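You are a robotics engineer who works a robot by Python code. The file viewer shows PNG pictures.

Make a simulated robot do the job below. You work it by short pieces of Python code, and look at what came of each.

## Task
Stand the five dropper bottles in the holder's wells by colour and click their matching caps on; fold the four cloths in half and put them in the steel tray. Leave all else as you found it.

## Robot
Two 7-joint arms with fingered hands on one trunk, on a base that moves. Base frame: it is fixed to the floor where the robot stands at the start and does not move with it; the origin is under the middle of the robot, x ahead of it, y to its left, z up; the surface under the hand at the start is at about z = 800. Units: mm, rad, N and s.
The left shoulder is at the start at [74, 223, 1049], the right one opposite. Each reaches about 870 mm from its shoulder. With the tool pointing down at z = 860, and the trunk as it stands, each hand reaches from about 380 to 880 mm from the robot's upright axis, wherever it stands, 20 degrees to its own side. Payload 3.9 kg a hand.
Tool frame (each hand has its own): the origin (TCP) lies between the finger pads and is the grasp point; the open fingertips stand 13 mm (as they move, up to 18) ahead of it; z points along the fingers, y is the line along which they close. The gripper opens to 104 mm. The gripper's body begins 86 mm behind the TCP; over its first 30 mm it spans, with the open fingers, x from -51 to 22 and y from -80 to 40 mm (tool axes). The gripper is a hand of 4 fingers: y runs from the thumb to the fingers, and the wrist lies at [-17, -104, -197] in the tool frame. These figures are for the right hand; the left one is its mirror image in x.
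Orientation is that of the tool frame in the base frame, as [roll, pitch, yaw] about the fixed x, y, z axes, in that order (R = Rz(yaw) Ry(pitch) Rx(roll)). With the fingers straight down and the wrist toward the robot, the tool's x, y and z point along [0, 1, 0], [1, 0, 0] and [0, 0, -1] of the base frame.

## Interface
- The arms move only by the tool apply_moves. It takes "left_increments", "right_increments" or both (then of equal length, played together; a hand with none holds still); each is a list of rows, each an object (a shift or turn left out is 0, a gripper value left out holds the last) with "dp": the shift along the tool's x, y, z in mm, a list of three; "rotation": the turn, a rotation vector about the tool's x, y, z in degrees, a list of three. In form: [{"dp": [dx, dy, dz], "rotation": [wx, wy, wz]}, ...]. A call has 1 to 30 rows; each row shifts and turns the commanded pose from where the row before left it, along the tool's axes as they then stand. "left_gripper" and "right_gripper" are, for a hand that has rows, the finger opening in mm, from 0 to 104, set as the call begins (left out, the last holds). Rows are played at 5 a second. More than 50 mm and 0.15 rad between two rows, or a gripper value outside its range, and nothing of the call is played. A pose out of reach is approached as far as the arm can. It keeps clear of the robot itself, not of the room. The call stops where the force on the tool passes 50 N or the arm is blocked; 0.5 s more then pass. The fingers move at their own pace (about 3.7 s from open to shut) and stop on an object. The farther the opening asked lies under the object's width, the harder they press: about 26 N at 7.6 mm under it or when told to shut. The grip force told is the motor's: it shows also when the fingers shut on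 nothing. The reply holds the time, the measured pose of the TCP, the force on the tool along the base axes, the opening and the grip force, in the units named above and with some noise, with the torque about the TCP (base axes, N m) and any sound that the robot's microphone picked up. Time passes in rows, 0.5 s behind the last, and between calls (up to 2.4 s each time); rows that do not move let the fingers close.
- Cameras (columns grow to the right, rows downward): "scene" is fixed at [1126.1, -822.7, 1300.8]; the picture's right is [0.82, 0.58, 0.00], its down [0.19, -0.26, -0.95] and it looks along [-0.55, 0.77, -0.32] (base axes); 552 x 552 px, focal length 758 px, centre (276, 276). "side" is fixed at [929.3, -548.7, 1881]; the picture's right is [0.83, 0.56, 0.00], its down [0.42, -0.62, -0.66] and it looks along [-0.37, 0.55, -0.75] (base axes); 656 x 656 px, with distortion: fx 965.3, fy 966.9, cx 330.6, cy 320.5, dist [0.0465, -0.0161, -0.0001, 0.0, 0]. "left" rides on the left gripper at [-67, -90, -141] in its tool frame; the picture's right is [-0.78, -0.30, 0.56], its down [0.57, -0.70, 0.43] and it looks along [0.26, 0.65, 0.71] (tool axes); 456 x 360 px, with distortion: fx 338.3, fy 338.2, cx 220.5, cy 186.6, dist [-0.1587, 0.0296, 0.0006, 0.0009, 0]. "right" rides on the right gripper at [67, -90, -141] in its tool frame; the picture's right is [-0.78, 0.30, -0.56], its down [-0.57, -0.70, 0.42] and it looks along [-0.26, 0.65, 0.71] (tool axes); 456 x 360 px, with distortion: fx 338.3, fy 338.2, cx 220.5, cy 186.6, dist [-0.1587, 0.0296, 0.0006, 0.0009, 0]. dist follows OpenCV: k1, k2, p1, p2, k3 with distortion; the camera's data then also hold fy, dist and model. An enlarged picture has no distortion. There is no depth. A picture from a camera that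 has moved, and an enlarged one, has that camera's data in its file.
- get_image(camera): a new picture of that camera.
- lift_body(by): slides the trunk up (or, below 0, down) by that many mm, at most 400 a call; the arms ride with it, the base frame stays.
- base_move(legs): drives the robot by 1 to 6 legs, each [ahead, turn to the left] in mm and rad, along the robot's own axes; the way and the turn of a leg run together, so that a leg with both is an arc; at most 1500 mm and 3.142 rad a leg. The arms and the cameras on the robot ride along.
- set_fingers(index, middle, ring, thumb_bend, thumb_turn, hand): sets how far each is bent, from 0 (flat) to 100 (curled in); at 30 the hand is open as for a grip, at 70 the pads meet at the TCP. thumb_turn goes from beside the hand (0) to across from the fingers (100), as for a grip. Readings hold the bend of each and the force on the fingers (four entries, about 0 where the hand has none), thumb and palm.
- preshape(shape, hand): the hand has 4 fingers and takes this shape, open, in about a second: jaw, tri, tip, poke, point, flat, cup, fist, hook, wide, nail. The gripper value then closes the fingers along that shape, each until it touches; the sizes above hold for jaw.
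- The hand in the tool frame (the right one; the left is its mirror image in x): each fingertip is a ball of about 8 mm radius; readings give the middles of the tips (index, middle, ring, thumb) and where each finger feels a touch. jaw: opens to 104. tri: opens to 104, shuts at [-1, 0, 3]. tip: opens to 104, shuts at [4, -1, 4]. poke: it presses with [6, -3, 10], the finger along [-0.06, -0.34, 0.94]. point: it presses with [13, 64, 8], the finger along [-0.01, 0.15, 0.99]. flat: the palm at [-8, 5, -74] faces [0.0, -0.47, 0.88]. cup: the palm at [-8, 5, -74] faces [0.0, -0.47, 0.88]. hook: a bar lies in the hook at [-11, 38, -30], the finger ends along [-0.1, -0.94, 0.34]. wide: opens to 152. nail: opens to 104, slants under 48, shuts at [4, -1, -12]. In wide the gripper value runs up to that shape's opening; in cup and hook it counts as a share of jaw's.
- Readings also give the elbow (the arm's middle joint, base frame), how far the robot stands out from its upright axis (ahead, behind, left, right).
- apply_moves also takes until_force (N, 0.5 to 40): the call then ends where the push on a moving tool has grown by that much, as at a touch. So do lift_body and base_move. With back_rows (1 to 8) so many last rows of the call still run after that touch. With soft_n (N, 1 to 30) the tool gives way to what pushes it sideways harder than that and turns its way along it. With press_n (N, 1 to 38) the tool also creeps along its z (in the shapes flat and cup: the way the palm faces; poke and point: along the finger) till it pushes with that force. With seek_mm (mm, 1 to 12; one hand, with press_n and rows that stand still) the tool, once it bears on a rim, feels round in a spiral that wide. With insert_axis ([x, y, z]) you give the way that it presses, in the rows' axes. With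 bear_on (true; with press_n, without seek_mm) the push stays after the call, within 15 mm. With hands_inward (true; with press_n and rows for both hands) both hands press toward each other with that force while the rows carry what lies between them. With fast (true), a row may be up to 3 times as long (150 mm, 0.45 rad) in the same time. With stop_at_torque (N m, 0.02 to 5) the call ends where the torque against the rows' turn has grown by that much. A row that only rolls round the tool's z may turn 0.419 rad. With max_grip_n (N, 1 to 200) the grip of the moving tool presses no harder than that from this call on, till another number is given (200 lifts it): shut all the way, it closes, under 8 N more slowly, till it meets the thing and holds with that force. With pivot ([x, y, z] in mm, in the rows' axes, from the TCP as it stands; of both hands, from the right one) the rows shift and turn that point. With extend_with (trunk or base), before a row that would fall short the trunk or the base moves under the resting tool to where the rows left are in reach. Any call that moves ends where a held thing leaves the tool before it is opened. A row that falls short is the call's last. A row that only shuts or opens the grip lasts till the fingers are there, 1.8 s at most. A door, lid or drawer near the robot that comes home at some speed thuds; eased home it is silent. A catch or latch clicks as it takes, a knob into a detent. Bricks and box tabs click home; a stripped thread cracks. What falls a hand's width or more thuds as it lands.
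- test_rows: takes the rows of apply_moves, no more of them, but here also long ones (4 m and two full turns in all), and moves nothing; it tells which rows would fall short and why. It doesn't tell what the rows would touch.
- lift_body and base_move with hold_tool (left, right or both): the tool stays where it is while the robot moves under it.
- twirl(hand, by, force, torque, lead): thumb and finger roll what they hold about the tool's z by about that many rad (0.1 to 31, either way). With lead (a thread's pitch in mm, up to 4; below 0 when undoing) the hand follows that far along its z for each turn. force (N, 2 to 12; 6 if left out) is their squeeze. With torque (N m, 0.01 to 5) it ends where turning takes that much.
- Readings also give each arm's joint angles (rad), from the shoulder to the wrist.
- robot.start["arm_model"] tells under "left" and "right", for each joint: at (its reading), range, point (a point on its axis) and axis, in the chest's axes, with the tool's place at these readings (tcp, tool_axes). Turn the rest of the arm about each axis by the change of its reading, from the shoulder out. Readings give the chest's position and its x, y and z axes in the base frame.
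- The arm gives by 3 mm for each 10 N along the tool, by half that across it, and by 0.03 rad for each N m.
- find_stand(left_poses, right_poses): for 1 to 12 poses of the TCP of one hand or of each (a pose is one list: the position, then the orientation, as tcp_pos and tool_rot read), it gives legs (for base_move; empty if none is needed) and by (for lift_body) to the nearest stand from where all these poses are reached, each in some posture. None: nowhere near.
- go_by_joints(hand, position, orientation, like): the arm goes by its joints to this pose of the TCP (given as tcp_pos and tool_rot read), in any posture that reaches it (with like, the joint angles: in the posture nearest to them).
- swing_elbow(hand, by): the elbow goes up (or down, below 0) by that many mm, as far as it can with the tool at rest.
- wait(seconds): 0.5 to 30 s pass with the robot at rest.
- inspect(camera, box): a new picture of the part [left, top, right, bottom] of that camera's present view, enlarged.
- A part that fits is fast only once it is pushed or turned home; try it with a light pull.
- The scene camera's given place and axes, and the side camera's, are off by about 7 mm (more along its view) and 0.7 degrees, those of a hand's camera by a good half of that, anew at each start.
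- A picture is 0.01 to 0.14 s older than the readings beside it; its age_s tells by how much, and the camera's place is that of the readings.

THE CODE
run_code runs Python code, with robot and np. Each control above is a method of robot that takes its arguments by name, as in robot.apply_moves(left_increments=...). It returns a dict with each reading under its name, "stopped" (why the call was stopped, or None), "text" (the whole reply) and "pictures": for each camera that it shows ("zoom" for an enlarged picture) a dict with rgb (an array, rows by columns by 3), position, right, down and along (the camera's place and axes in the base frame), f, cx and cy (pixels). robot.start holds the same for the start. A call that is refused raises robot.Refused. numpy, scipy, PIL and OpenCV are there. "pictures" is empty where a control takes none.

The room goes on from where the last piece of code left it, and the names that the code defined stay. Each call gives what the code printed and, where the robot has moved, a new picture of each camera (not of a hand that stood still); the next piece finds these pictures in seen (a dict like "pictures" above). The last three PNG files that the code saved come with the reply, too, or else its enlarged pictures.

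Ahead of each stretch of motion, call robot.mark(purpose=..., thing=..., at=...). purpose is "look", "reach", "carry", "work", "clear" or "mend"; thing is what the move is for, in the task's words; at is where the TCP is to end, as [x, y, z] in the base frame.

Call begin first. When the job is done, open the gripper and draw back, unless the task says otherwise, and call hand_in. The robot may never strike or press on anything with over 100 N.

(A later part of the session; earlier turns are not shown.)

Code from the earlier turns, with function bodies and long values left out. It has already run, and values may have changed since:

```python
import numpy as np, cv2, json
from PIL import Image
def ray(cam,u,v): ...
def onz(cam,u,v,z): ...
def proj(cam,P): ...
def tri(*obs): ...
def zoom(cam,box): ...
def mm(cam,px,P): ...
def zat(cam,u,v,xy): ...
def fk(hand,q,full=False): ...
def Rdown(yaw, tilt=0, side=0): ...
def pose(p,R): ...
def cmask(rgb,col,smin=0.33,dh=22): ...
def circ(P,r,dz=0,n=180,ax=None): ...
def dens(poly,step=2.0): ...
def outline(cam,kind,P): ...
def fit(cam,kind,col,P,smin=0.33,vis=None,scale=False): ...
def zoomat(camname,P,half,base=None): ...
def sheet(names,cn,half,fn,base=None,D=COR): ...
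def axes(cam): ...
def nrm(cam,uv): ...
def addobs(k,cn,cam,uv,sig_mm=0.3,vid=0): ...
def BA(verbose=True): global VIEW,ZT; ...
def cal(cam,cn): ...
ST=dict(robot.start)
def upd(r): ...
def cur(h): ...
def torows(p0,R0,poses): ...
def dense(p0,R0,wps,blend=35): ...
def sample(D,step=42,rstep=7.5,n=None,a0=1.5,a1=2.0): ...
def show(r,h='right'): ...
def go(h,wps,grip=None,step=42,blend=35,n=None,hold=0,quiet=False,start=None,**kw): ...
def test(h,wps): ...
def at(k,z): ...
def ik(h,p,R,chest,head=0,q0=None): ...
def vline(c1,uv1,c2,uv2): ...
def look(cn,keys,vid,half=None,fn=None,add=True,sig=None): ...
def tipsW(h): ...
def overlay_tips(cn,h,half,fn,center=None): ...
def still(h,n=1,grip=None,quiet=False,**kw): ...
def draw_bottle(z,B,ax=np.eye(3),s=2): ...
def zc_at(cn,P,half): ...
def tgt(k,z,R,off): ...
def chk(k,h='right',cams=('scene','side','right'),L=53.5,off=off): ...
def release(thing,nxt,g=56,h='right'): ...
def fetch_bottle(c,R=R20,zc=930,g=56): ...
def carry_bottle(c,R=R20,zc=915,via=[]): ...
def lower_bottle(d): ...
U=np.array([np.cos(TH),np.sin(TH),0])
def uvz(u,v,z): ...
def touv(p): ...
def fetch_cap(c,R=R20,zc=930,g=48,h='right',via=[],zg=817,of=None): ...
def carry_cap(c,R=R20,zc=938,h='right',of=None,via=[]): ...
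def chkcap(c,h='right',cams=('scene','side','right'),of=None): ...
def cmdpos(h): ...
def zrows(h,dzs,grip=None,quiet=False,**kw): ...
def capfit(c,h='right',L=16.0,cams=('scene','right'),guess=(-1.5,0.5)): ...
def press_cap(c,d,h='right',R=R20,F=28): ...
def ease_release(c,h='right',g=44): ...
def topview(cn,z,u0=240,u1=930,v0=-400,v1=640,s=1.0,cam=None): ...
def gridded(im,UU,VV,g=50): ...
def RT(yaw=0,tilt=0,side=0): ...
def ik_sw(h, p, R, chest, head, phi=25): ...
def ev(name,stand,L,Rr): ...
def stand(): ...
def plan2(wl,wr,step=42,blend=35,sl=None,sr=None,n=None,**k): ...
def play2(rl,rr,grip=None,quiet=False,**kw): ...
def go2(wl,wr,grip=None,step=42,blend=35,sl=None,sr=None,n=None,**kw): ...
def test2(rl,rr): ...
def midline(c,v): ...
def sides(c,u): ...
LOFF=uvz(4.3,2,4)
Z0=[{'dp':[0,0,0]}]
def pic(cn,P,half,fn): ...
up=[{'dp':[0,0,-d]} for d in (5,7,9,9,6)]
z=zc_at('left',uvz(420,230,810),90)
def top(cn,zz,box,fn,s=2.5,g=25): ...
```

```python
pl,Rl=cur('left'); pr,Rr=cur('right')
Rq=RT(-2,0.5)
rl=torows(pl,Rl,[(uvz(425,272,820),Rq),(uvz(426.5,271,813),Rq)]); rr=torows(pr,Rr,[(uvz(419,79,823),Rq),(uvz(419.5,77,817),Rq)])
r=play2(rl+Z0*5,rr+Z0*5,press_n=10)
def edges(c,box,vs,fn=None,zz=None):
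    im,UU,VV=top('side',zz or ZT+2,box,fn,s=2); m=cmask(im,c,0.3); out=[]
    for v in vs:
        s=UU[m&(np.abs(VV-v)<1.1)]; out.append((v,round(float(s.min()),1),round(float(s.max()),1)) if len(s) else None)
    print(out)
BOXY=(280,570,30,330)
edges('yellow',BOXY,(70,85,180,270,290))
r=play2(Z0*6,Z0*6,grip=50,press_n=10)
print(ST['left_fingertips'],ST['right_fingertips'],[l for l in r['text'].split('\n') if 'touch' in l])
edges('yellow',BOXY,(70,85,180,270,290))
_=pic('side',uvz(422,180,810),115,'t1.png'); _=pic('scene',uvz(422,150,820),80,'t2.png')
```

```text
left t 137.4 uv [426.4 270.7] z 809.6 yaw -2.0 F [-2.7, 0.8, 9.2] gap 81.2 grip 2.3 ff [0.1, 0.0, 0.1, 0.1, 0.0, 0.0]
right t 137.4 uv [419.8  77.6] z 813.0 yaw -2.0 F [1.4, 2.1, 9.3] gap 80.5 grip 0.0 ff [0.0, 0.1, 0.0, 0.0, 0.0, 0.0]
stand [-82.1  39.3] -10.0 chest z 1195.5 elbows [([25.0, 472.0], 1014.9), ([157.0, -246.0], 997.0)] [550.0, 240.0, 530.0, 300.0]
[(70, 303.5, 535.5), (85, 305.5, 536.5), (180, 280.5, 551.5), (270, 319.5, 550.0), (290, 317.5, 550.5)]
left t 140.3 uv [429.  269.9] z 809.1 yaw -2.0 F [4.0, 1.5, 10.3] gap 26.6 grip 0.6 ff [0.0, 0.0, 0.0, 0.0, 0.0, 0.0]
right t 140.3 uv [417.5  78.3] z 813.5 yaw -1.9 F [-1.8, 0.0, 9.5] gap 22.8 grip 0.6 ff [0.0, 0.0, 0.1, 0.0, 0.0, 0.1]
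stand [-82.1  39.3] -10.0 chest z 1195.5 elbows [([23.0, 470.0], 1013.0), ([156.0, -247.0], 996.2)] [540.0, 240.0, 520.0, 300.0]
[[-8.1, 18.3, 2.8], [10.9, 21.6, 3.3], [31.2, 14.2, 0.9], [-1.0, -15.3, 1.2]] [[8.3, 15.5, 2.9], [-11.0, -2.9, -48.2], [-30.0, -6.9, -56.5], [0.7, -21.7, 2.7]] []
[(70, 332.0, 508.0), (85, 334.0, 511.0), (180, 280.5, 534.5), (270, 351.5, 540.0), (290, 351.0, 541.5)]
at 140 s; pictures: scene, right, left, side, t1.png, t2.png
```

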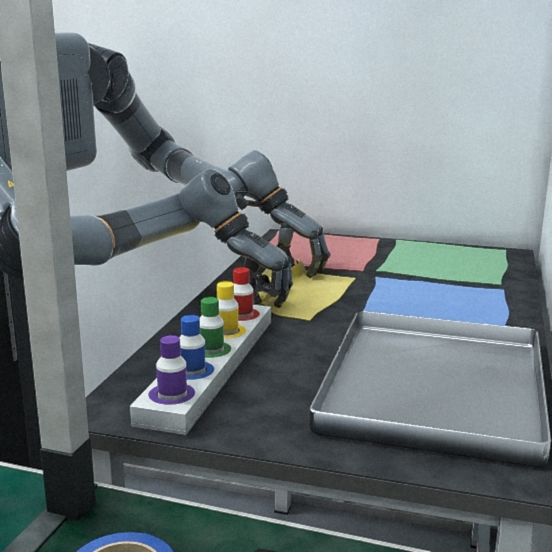

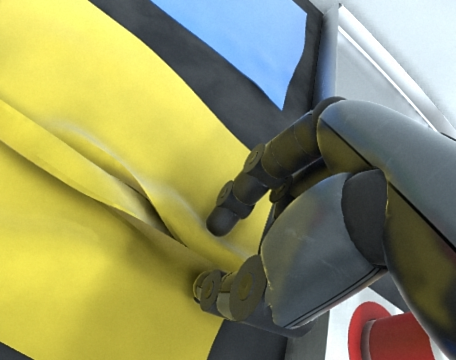

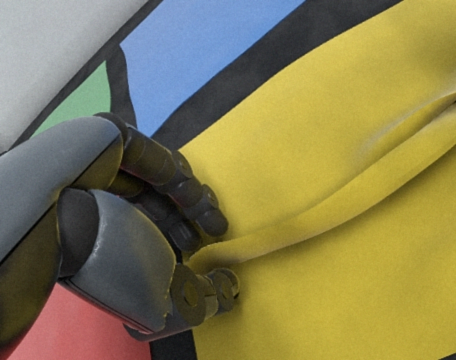

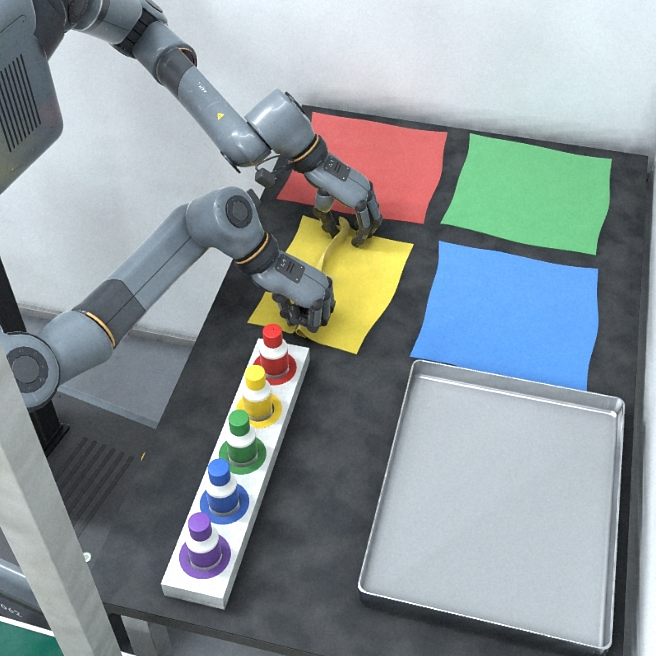

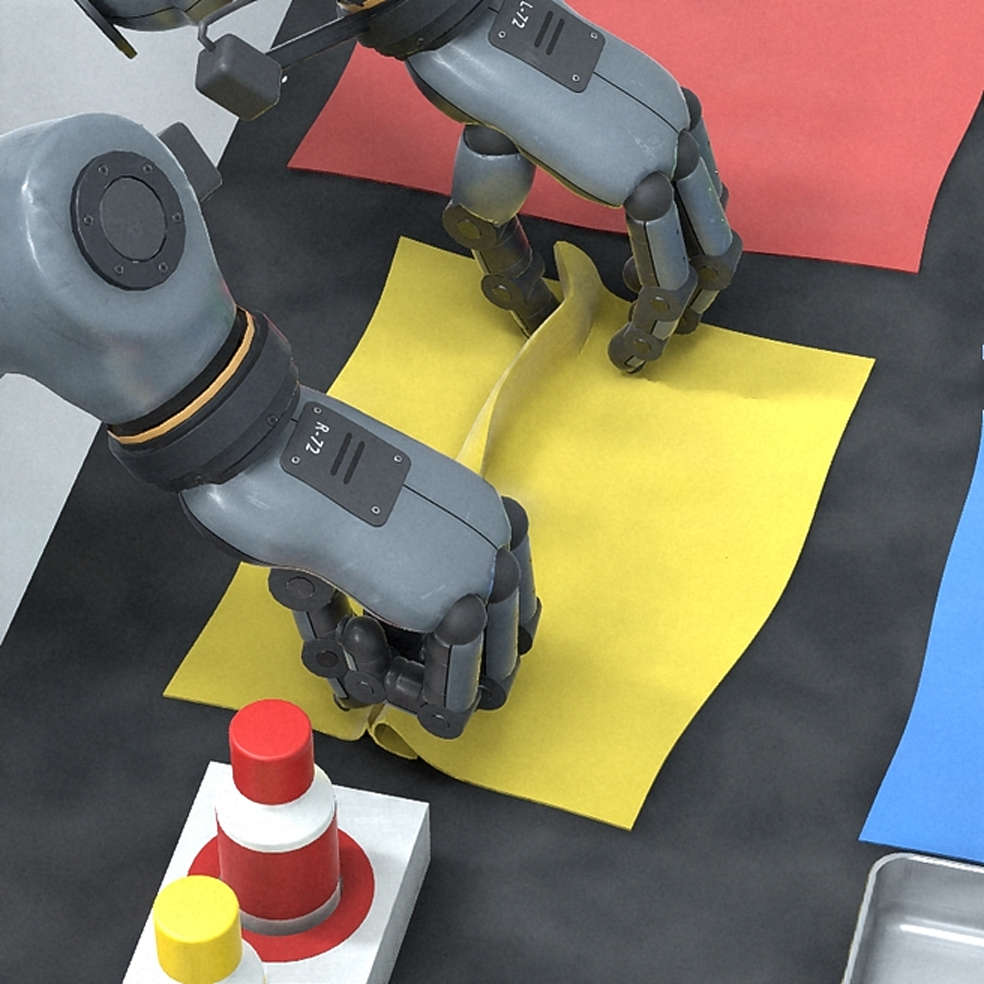

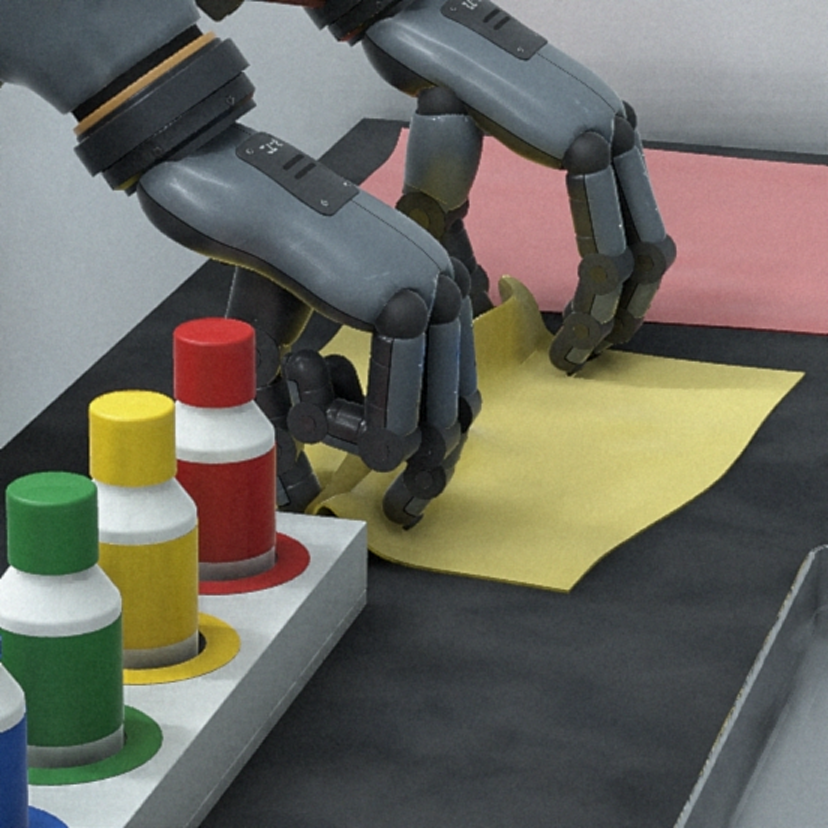

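```python
r=play2(Z0*14,Z0*14,grip=100,press_n=9)
print(ST['left_fingertips'],ST['right_fingertips'])
edges('yellow',BOXY,(70,85,180,270,290),'t3.png')
_=pic('side',uvz(422,180,810),115,'t1.png'); _=pic('scene',uvz(422,150,820),80,'t2.png')
```

```text
left t 144.4 uv [426.8 270.1] z 808.6 yaw -2.2 F [0.7, 0.7, 9.5] gap 89.6 grip 0.0 ff [0.0, 0.1, 0.1, 0.0, 0.0, 0.1]
right t 144.4 uv [418.1  77.8] z 812.3 yaw -2.0 F [-0.3, -0.3, 8.8] gap 93.4 grip 0.2 ff [0.2, 0.0, 0.2, 0.0, 0.0, 0.0]
stand [-82.1  39.3] -10.0 chest z 1195.5 elbows [([23.0, 472.0], 1014.0), ([156.0, -247.0], 995.0)] [550.0, 240.0, 530.0, 300.0]
[[-12.2, 58.6, 2.8], [11.0, 56.2, 4.5], [34.6, 58.1, 0.8], [0.3, -56.5, 2.3]] [[10.8, 49.0, 5.9], [-11.2, -4.0, -47.5], [-30.2, -7.1, -55.6], [-0.8, -58.5, 2.1]]
[(70, 303.0, 512.0), (85, 306.0, 514.0), (180, 280.5, 538.0), (270, 336.0, 541.0), (290, 334.0, 542.5)]
at 148 s; pictures: scene, right, left, side, t3.png, t1.png, t2.png
```

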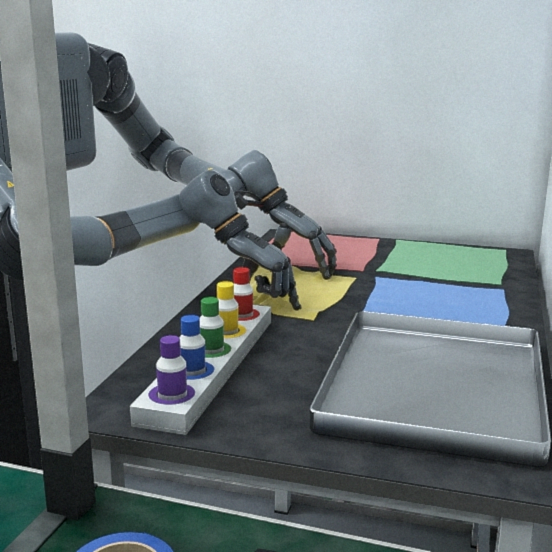

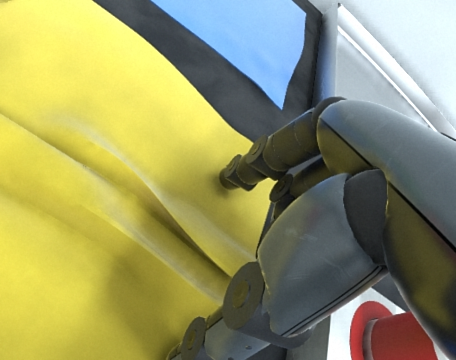

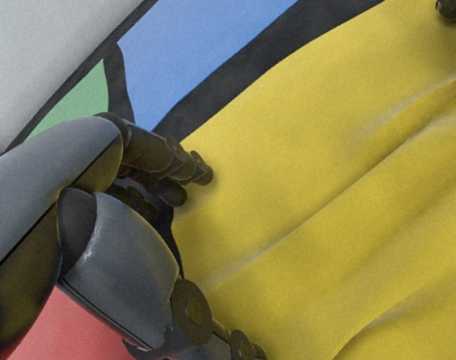

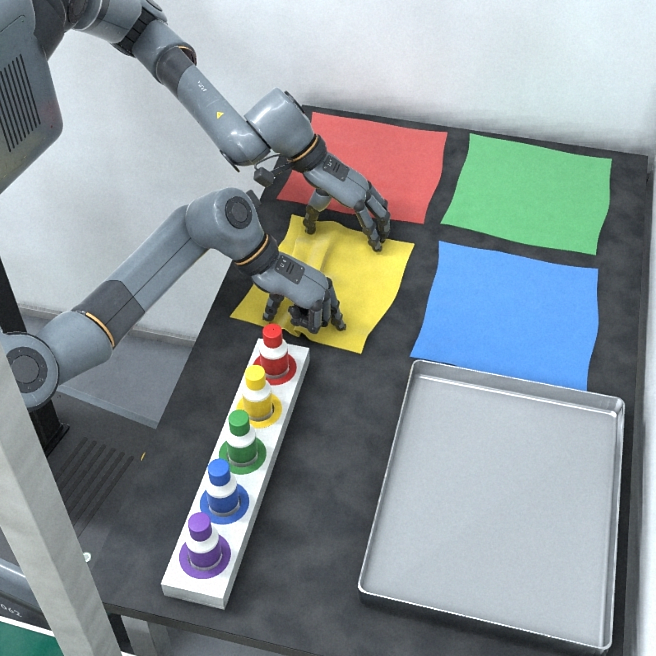

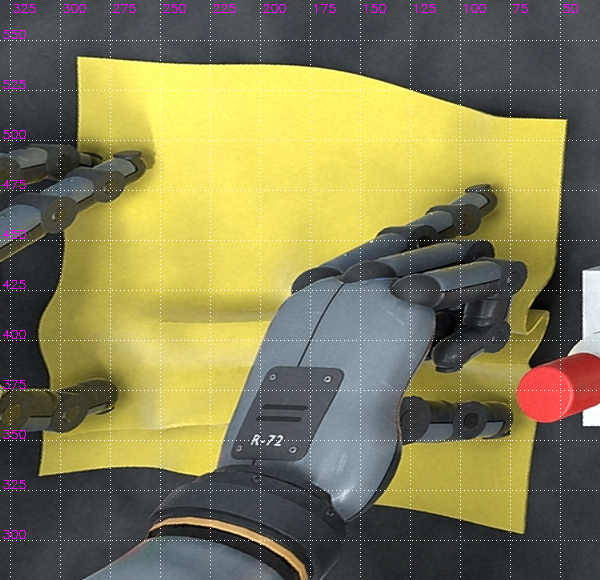

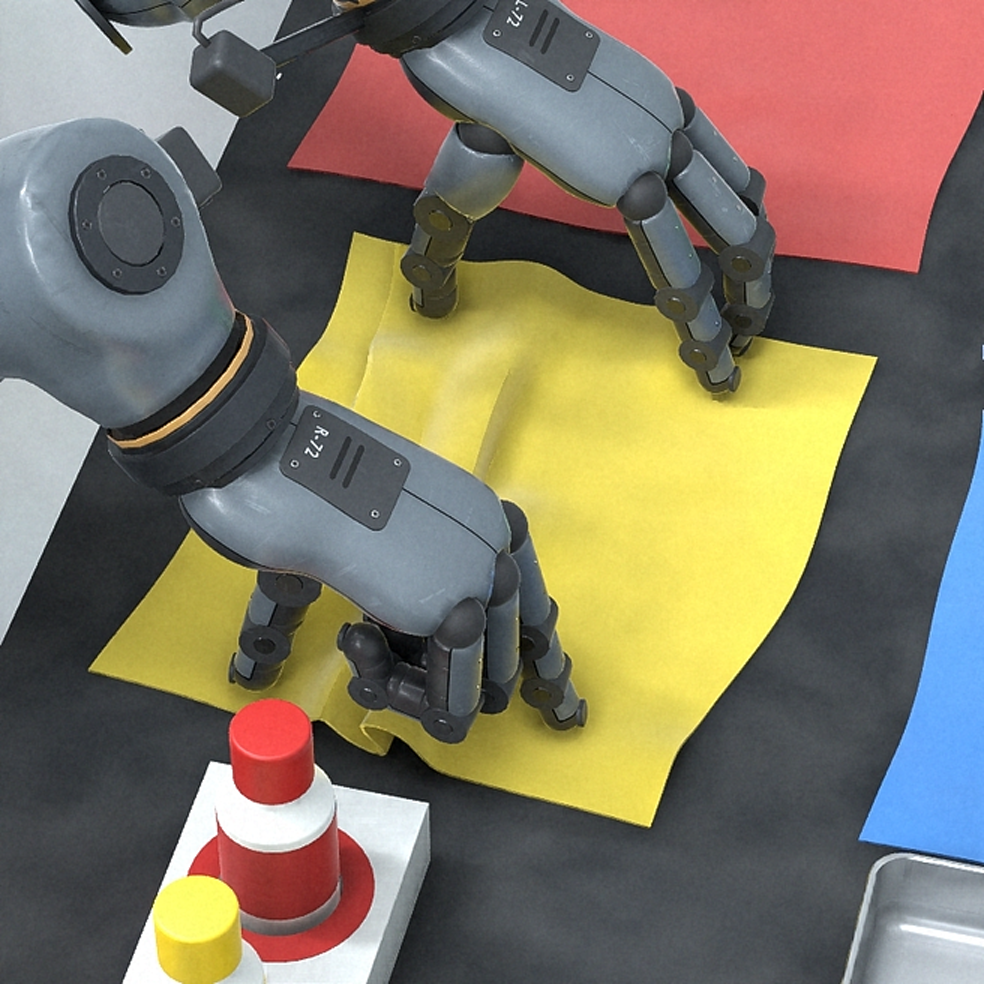

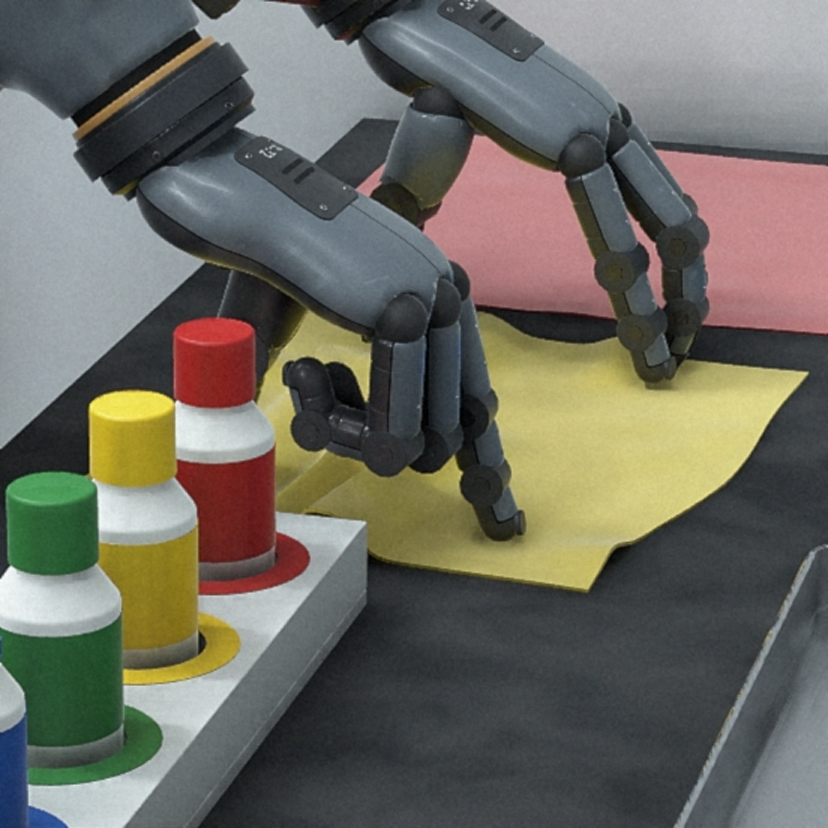

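```python
Rt=RT(-2,5)
cl_,cr_=cmdpos('left'),cmdpos('right')
robot.mark(purpose='mend',thing='yellow cloth',at=uvz(600,80,817).tolist())
Lp=uvz(527+57-4.3,272,838); Rp=uvz(498+57,80,842)
rl,rr=plan2([(cl_+[0,0,38],Rq),(Lp,Rt)],[(cr_+[0,0,38],Rq),(Rp,Rt)],blend=18,sl=(cl_,Rq),sr=(cr_,Rq))
r=play2(rl,rr)
r=upd(robot.preshape(shape='tip',hand='left')); print(ST['left_fingertips'],ST['right_fingertips'])
print(touv(tipsW('left')+LOFF),tipsW('left')[:,2]+4,touv(tipsW('right')),tipsW('right')[:,2])
edges('yellow',BOXY,(70,85,180,270,290),'t3.png')
```

```text
left t 152.5 uv [579.  272.1] z 837.8 yaw -2.0 F [0.0, 0.0, -0.3] gap 98.7 grip 0.0 ff [0.0, 0.0, 0.0, 0.0, 0.0, 0.0]
right t 152.5 uv [554.   79.4] z 842.9 yaw -2.1 F [0.5, -0.1, -0.1] gap 93.8 grip 0.1 ff [0.0, 0.1, 0.1, 0.1, 0.1, 0.0]
stand [-82.3  39.2] -10.0 chest z 1194.9 elbows [([140.0, 434.0], 1006.9), ([203.0, -195.0], 1043.0)] [690.0, 240.0, 510.0, 290.0]
[[-12.2, 58.6, 2.8], [11.6, -3.5, -40.6], [29.6, -7.3, -48.6], [0.1, -59.7, 0.9]] [[12.1, 52.2, 5.2], [-11.5, -3.9, -45.6], [-30.2, -6.8, -53.1], [-0.2, -58.4, 2.3]]
[[641.5 260.1]
 [576.9 286.3]
 [573.1 304.5]
 [524.  276.5]] [843.9 881.9 889.5 835.9] [[607.5  89.7]
 [546.6  68.1]
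 [542.5  49.6]
 [496.7  81.4]] [841.4 887.4 894.6 835.2]
[(70, 303.0, 512.5), (85, 306.0, 515.0), (180, 320.0, 454.5), (270, 449.5, 542.0), (290, 444.5, 543.5)]
at 154 s; pictures: scene, right, left, side, t3.png
```

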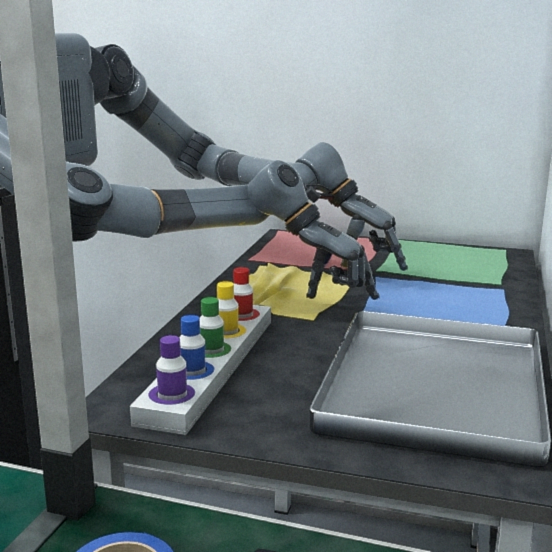

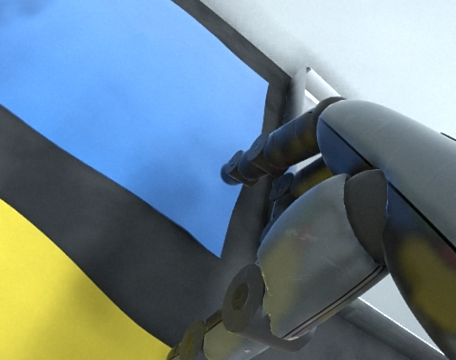

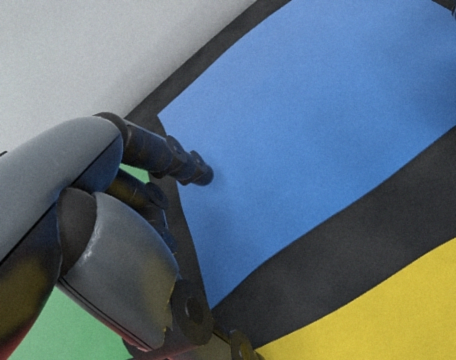

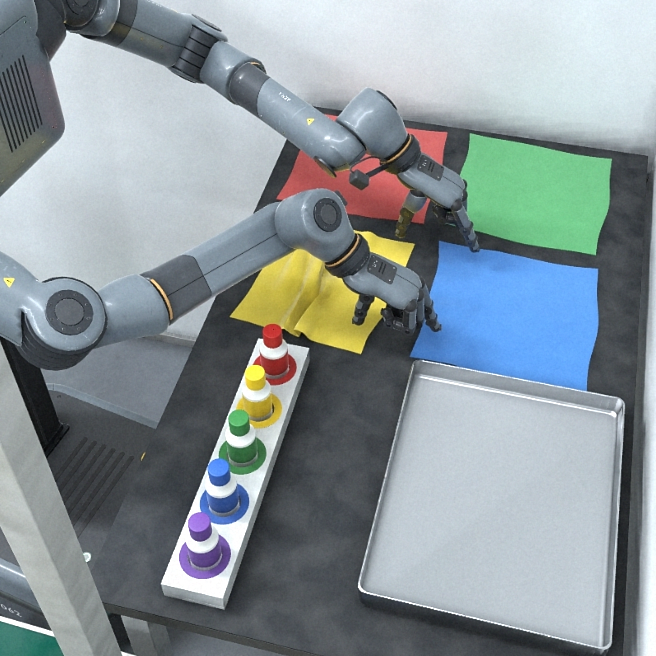

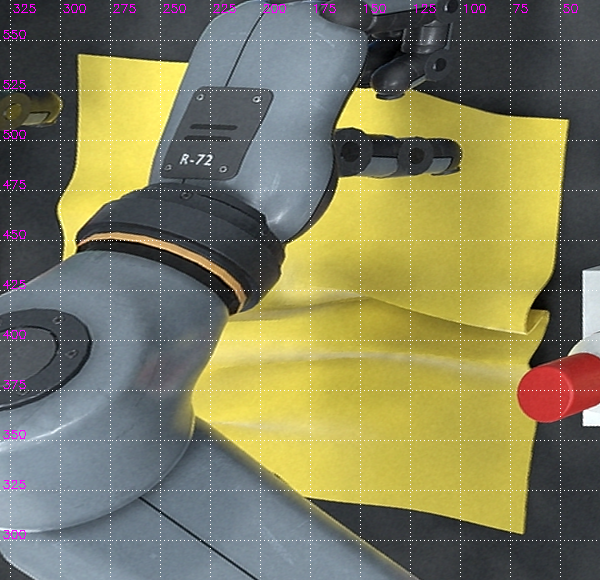

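```python
Rt=RT(-2,7)
pl,Rl=cur('left'); pr,Rr=cur('right')
a=pl+uvz(2,0,-22); b=pr+uvz(1,0,-22)
rl=torows(pl,Rl,[(pl+uvz(1,0,-12),Rt),(a,Rt)]); rr=torows(pr,Rr,[(pr+uvz(0,0,-12),Rt),(b,Rt)])
r=play2(rl+Z0*3,rr+Z0*3,press_n=6)
dl=[{'dp':list(Rt.T@(U*34/6))}]*6; dr=[{'dp':list(Rt.T@(U*55/6))}]*6
r=play2(dl,dr,press_n=6)
edges('yellow',(270,600,30,330),(70,85,180,270,290),'t3.png')
_=pic('scene',uvz(440,150,820),80,'t2.png')
```

```text
left t 157.9 uv [582.  271.2] z 814.0 yaw -2.1 F [0.0, 0.4, 6.3] gap 92.0 grip 0.0 ff [0.0, 0.0, 0.0, 0.0, 0.1, 0.0]
right t 157.9 uv [555.9  80. ] z 817.6 yaw -2.0 F [0.5, 0.0, 5.9] gap 92.8 grip 0.1 ff [0.1, 0.0, 0.0, 0.0, 0.0, 0.1]
stand [-82.1  39.3] -10.0 chest z 1194.7 elbows [([134.0, 426.0], 996.9), ([196.0, -190.0], 1033.9)] [690.0, 240.0, 500.0, 290.0]
left t 159.8 uv [614.1 271.2] z 813.3 yaw -2.0 F [-3.7, -1.5, 4.9] gap 89.2 grip 0.1 ff [0.0, 0.0, 0.1, 0.1, 0.0, 0.0]
right t 159.8 uv [610.2  79.7] z 817.1 yaw -2.0 F [-1.2, -0.3, 2.8] gap 89.6 grip 0.1 ff [0.0, 0.1, 0.0, 0.1, 0.0, 0.0]
stand [-82.1  39.3] -10.0 chest z 1194.7 elbows [([161.0, 412.0], 999.1), ([207.0, -136.0], 1062.0)] [740.0, 240.0, 490.0, 300.0]
[(70, 303.5, 554.0), (85, 306.0, 548.5), (180, 393.5, 496.0), (270, 501.0, 577.0), (290, 333.0, 578.0)]
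at 162 s; pictures: scene, right, left, side, t3.png, t2.png
```

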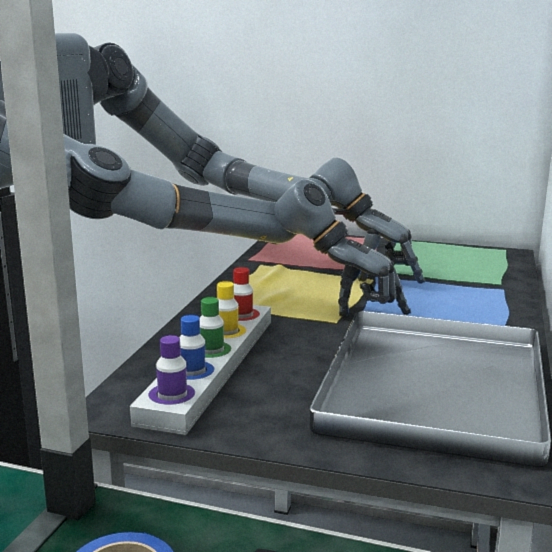

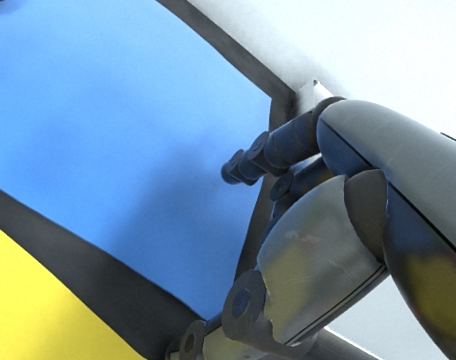

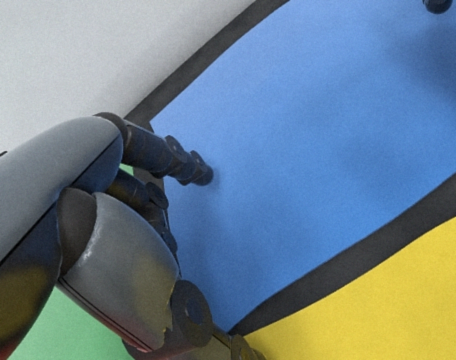

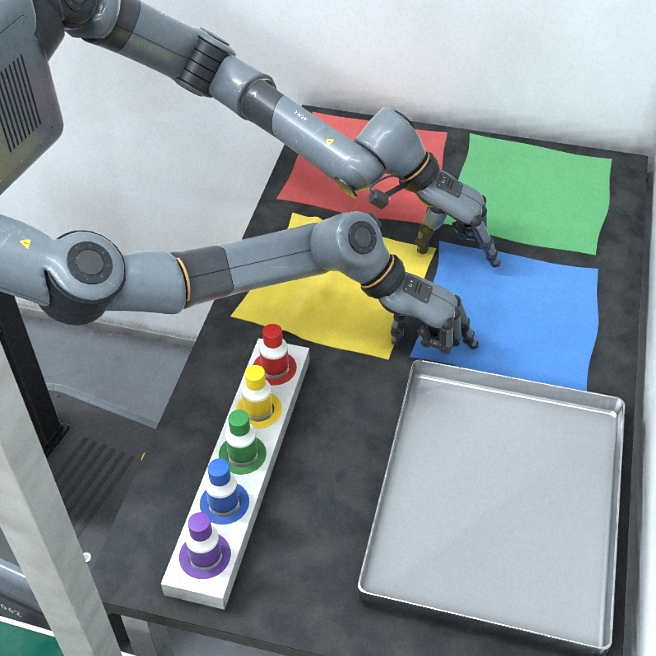

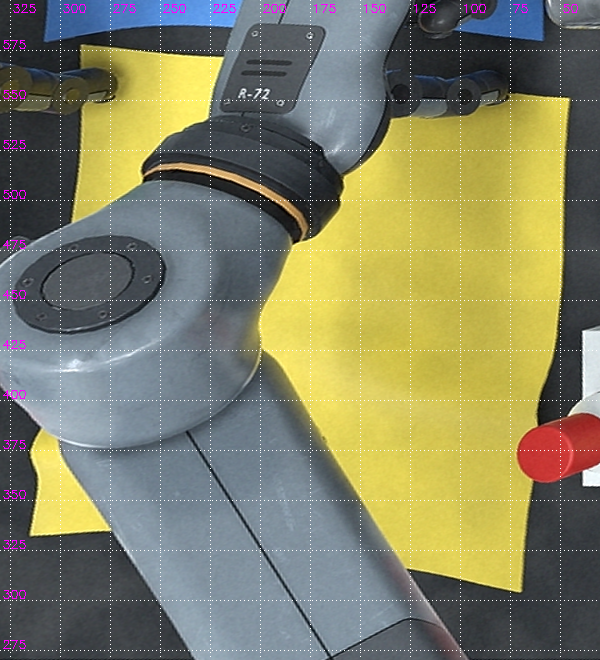

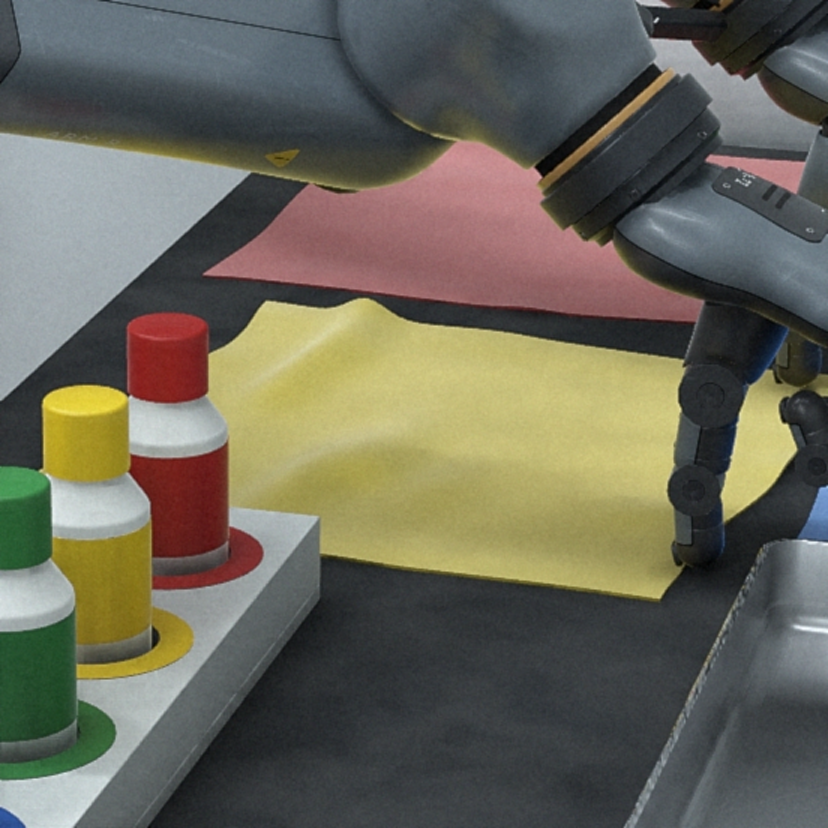

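```python
Ry=RT(-6,0.5)
cl_,cr_=cmdpos('left'),cmdpos('right')
Lp=uvz(451,279,817)-LOFF*[1,1,1]; Rp=uvz(428.7,81,817)
robot.mark(purpose='reach',thing='yellow cloth',at=Rp.tolist())
rl,rr=plan2([(cl_+[0,0,30],Rt),(Lp+[0,0,24],Ry),(Lp,Ry)],[(cr_+[0,0,30],Rt),(Rp+[0,0,24],Ry),(Rp,Ry)],blend=18,sl=(cl_,Rt),sr=(cr_,Rt),step=30)
r=play2(rl,rr,grip=52)
robot.mark(purpose='work',thing='yellow cloth',at=(Rp-[0,0,4]).tolist())
r=play2(Z0*4,Z0*4,press_n=11)
BOXY=(270,600,30,330)
edges('yellow',BOXY,(70,85,270,290),'t3.png')
```

```text
left t 166.8 uv [447.1 277.3] z 812.2 yaw -6.2 F [0.0, 0.0, 0.2] gap 51.4 grip 0.1 ff [0.1, 0.1, 0.1, 0.1, 0.0, 0.0]
right t 166.8 uv [428.2  80.2] z 815.5 yaw -6.0 F [0.4, 0.3, 0.4] gap 51.4 grip 0.1 ff [0.0, 0.0, 0.1, 0.0, 0.1, 0.0]
stand [-82.1  39.3] -10.0 chest z 1195.3 elbows [([36.0, 473.0], 1016.9), ([167.0, -239.0], 1005.9)] [560.0, 240.0, 530.0, 300.0]
left t 167.8 uv [447.1 276.6] z 810.3 yaw -6.2 F [0.6, 0.6, 10.8] gap 51.4 grip 0.0 ff [0.0, 0.1, 0.1, 0.0, 0.0, 0.0]
right t 167.8 uv [428.1  81.3] z 813.0 yaw -5.8 F [0.5, -0.1, 11.8] gap 51.1 grip 0.0 ff [0.0, 0.0, 0.0, 0.0, 0.1, 0.1]
stand [-82.1  39.3] -10.0 chest z 1195.6 elbows [([38.0, 471.0], 1016.2), ([167.0, -237.0], 1005.1)] [560.0, 240.0, 530.0, 300.0]
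[(70, 303.5, 553.5), (85, 306.0, 553.5), (270, 334.0, 576.5), (290, 333.0, 576.5)]
at 168 s; pictures: scene, right, left, side, t3.png
```

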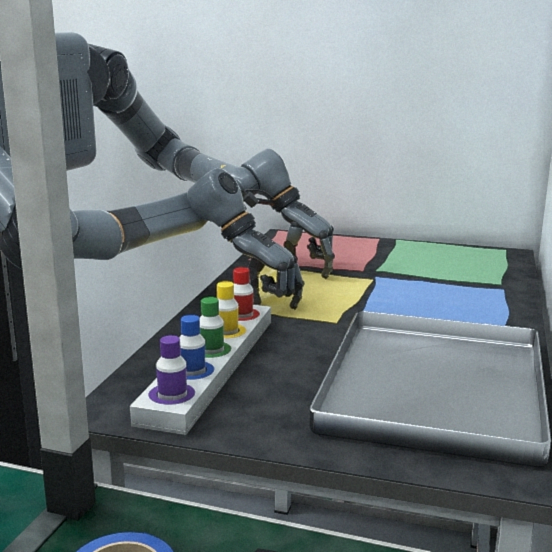

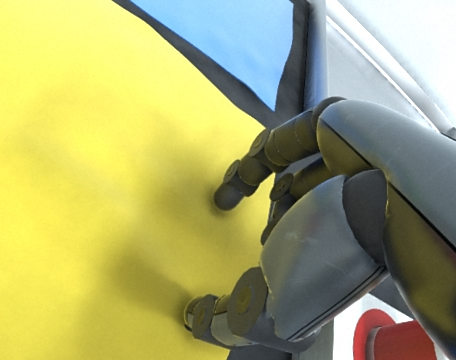

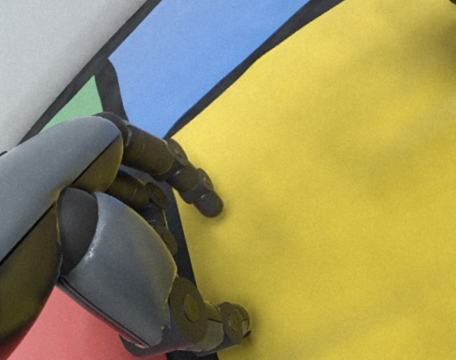

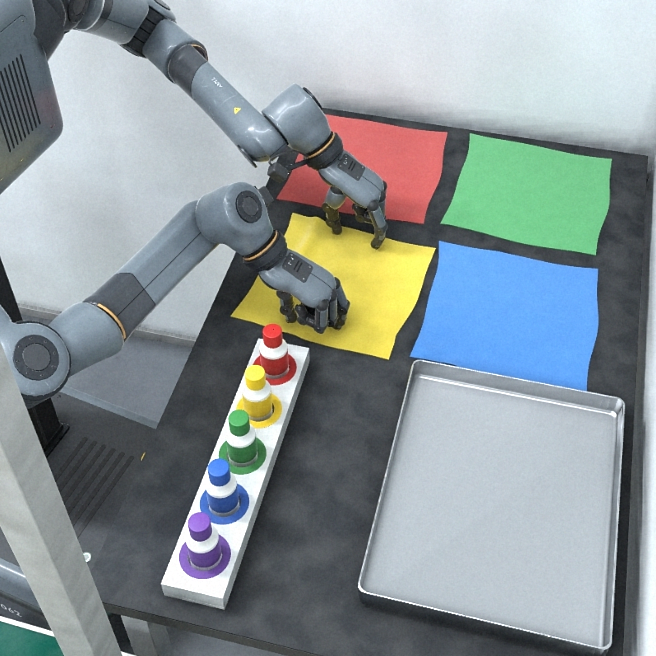

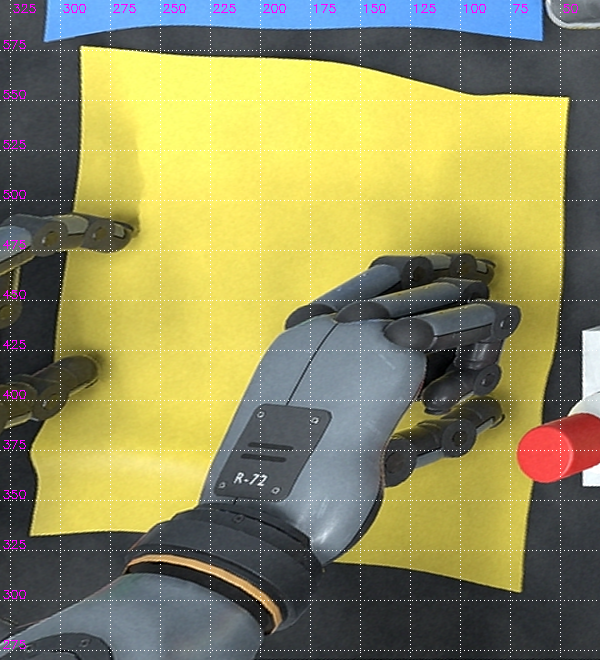

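```python
r=play2(Z0*2,Z0*2,grip=0,press_n=11,max_grip_n=14)
print(ST['left_fingertips'],ST['right_fingertips'])
edges('yellow',BOXY,(70,85,270,290),'t3.png')
_=pic('side',uvz(440,180,810),115,'t1.png'); _=pic('scene',uvz(440,150,820),80,'t2.png')
```

```text
left t 170.1 uv [447. 277.] z 810.4 yaw -6.1 F [0.8, 1.2, 2.8] gap 19.9 grip 0.0 ff [0.0, 0.0, 0.0, 0.0, 0.0, 0.0]
right t 170.1 uv [427.   82.6] z 812.8 yaw -5.8 F [-0.2, -0.2, 3.6] gap 11.2 grip 14.0 ff [0.1, 0.1, 0.0, 0.1, 0.0, 0.1]
   > stopped in row 2 (left hand): the held thing left the tool; the commanded pose is now the measured one
stand [-81.9  39.2] -10.0 chest z 1195.4 elbows [([38.0, 473.0], 1015.9), ([167.0, -236.0], 1004.0)] [540.0, 240.0, 530.0, 300.0]
[[-8.1, 10.0, 3.6], [11.2, -3.2, -45.2], [30.2, -7.8, -53.5], [0.6, -28.9, 1.9]] [[7.4, -1.3, 0.3], [-11.7, -3.8, -53.8], [-30.1, -6.7, -61.8], [-1.0, -13.2, 0.6]]
[(70, 315.0, 526.0), (85, 317.5, 530.5), (270, 339.5, 575.5), (290, 339.5, 497.0)]
at 171 s; pictures: scene, right, left, side, t3.png, t1.png, t2.png
```

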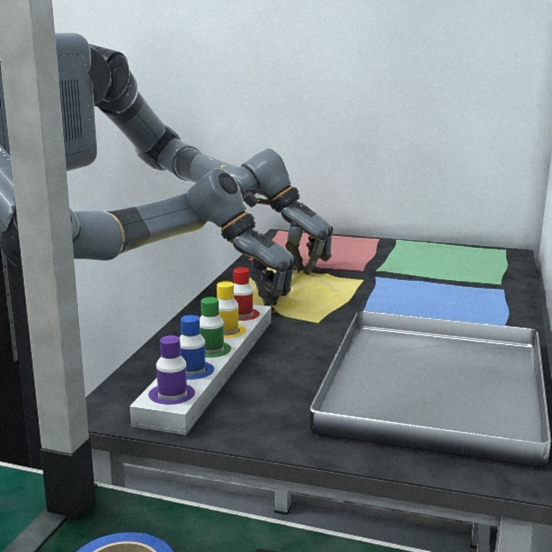

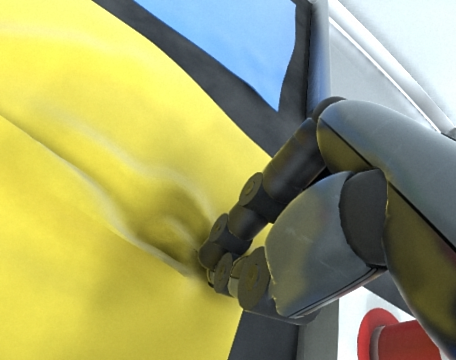

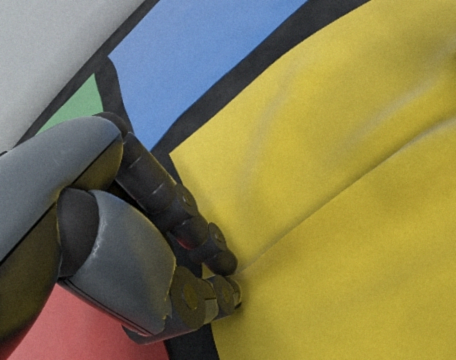

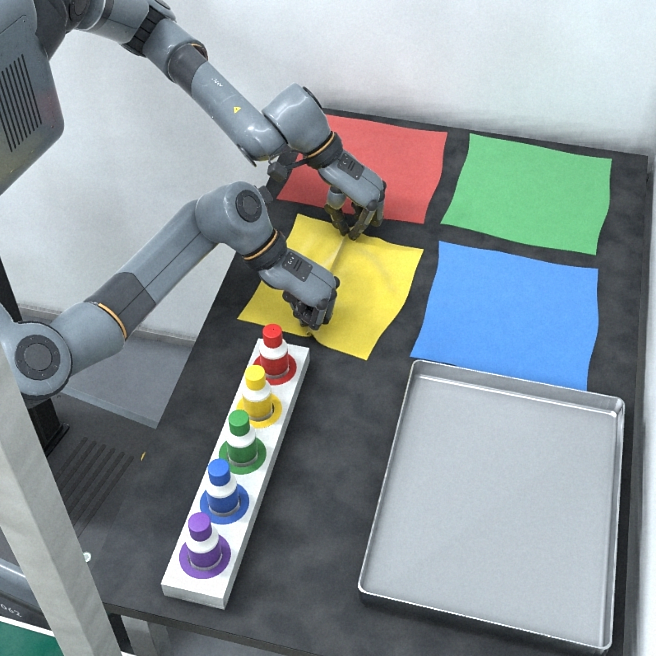

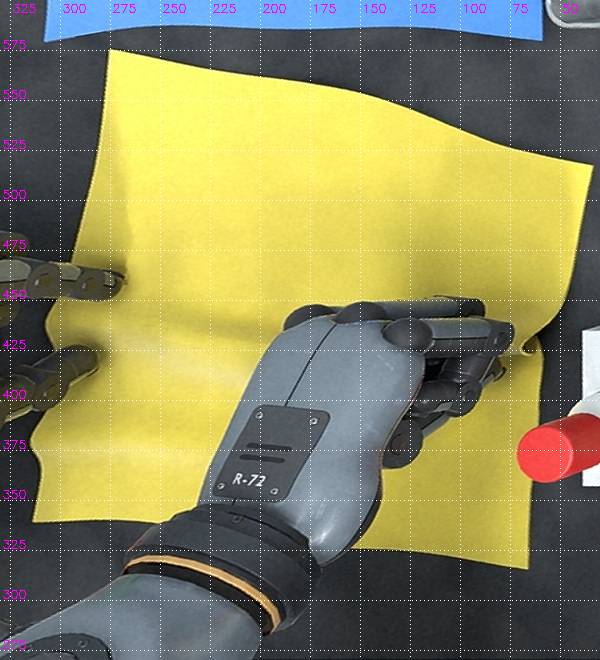

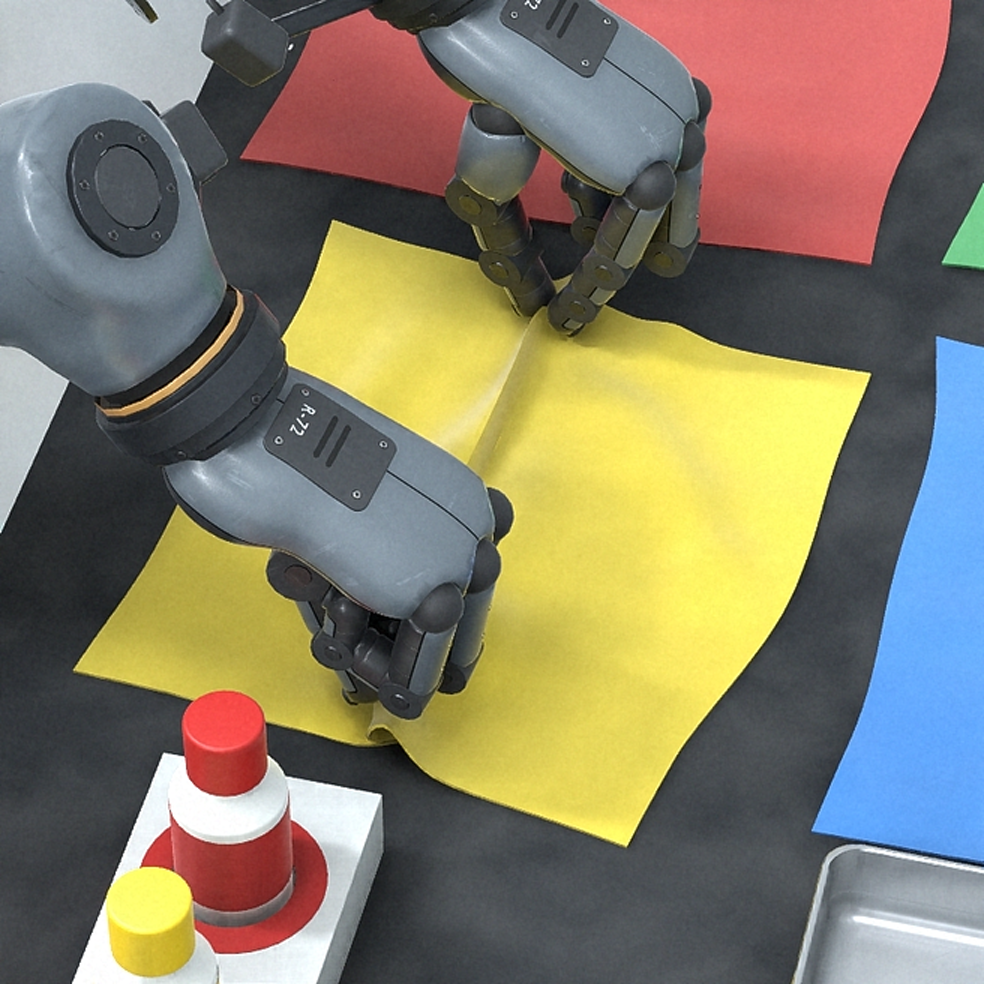

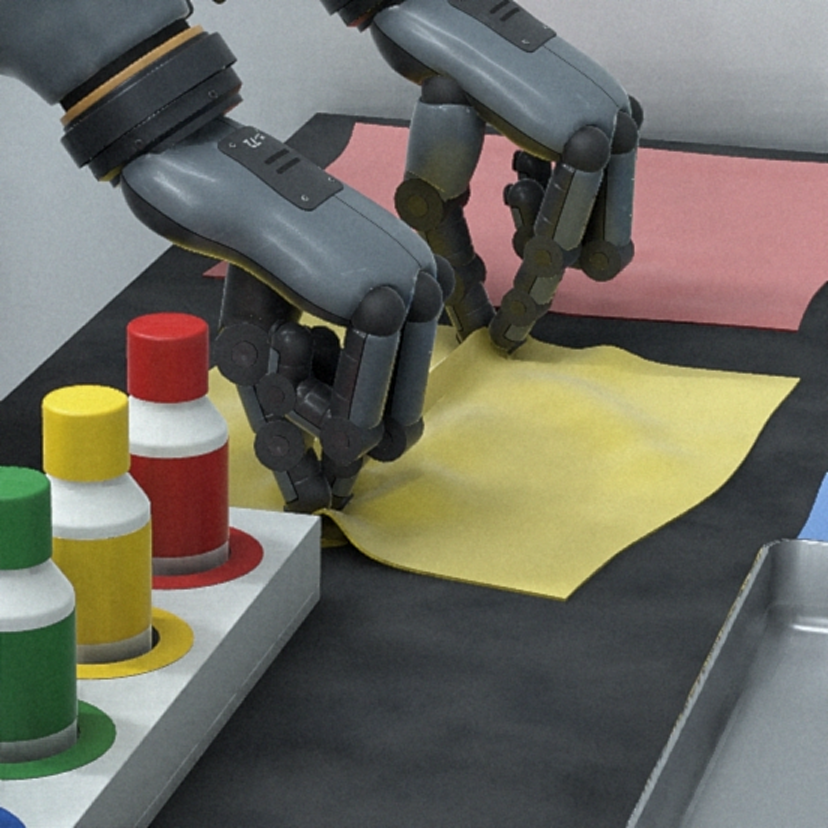

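```python
def pic(cn,P,half,fn,s=1.5,gam=0.75):
    z=zc_at(cn,P,half); v=(255*(z['rgb']/255.)**gam).astype(np.uint8); Image.fromarray(cv2.resize(v,None,fx=s,fy=s,interpolation=cv2.INTER_CUBIC)).save(fn); return z
pic('scene',uvz(435,170,815),46,'t1.png',2,0.55)
pic('right',cur('right')[0]+[0,0,-6],45,'t2.png',2,0.55)
_=pic('left',cur('left')[0]+[0,0,-6],55,'t3.png',2,0.55)
print(r['text'])
```

```text
clock: 170.1
left_tcp_pos: [325.3, 413.2, 810.4]
left_tool_rot: [3.134, -0.003, 1.814]
left_wrist_force: [0.8, 1.2, 2.8]
left_mean force: [-5.79, -1.55, 11.8]
left_wrist_torque: [0.05, 0.0, 0.06]
left_finger_gap: 19.9
left_gripper_force: 0.0
left_shape: tip
left_bend: [68.0, 93.0, 95.0, 60.0, 100.0]
left_finger forces: [0.0, 0.0, 0.0, 0.0, 0.0, 0.0]
left_fingertips: [[-8.1, 10.0, 3.6], [11.2, -3.2, -45.2], [30.2, -7.8, -53.5], [0.6, -28.9, 1.9]]
left_joint angles: [-0.208, 0.932, -0.286, 2.129, 0.354, -1.016, 0.747]
left_elbow: [-126.1, 457.0, 1015.9]
right_tcp_pos: [373.0, 223.7, 812.8]
right_tool_rot: [3.131, -0.001, 1.819]
right_wrist_force: [-0.2, -0.2, 3.6]
right_mean force: [-4.87, -1.27, 7.92]
right_wrist_torque: [-0.03, 0.02, -0.03]
right_finger_gap: 11.2
right_gripper_force: 14.0
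right_shape: tip
right_bend: [73.0, 99.0, 100.0, 61.0, 100.0]
right_finger forces: [0.1, 0.1, 0.0, 0.1, 0.0, 0.1]
right_fingertips: [[7.4, -1.3, 0.3], [-11.7, -3.8, -53.8], [-30.1, -6.7, -61.8], [-1.0, -13.2, 0.6]]
right_joint angles: [0.82, 0.208, -1.333, 1.606, 0.173, -1.447, 1.477]
right_elbow: [237.9, -164.9, 1004.0]
left joints allow a turn about the tool's z of: [3.84, -0.524]
right joints allow a turn about the tool's z of: [0.698, -2.618]
trunk travel left (down, up): [-648.0, 292.0]
robot x, y, heading: [-90.4, 8.8, 0.174]
stands out: [540.0, 240.0, 530.0, 300.0]
chest position: [-94.8, 5.0, 1195.4]
chest axes: [[0.9858, 0.1681, 0.001], [-0.1681, 0.9858, 0.0003], [-0.0009, -0.0005, 1.0]]
stopped in row 2 (left hand): the held thing left the tool; the commanded pose is now the measured one
at 171 s; pictures: t1.png, t2.png, t3.png
```

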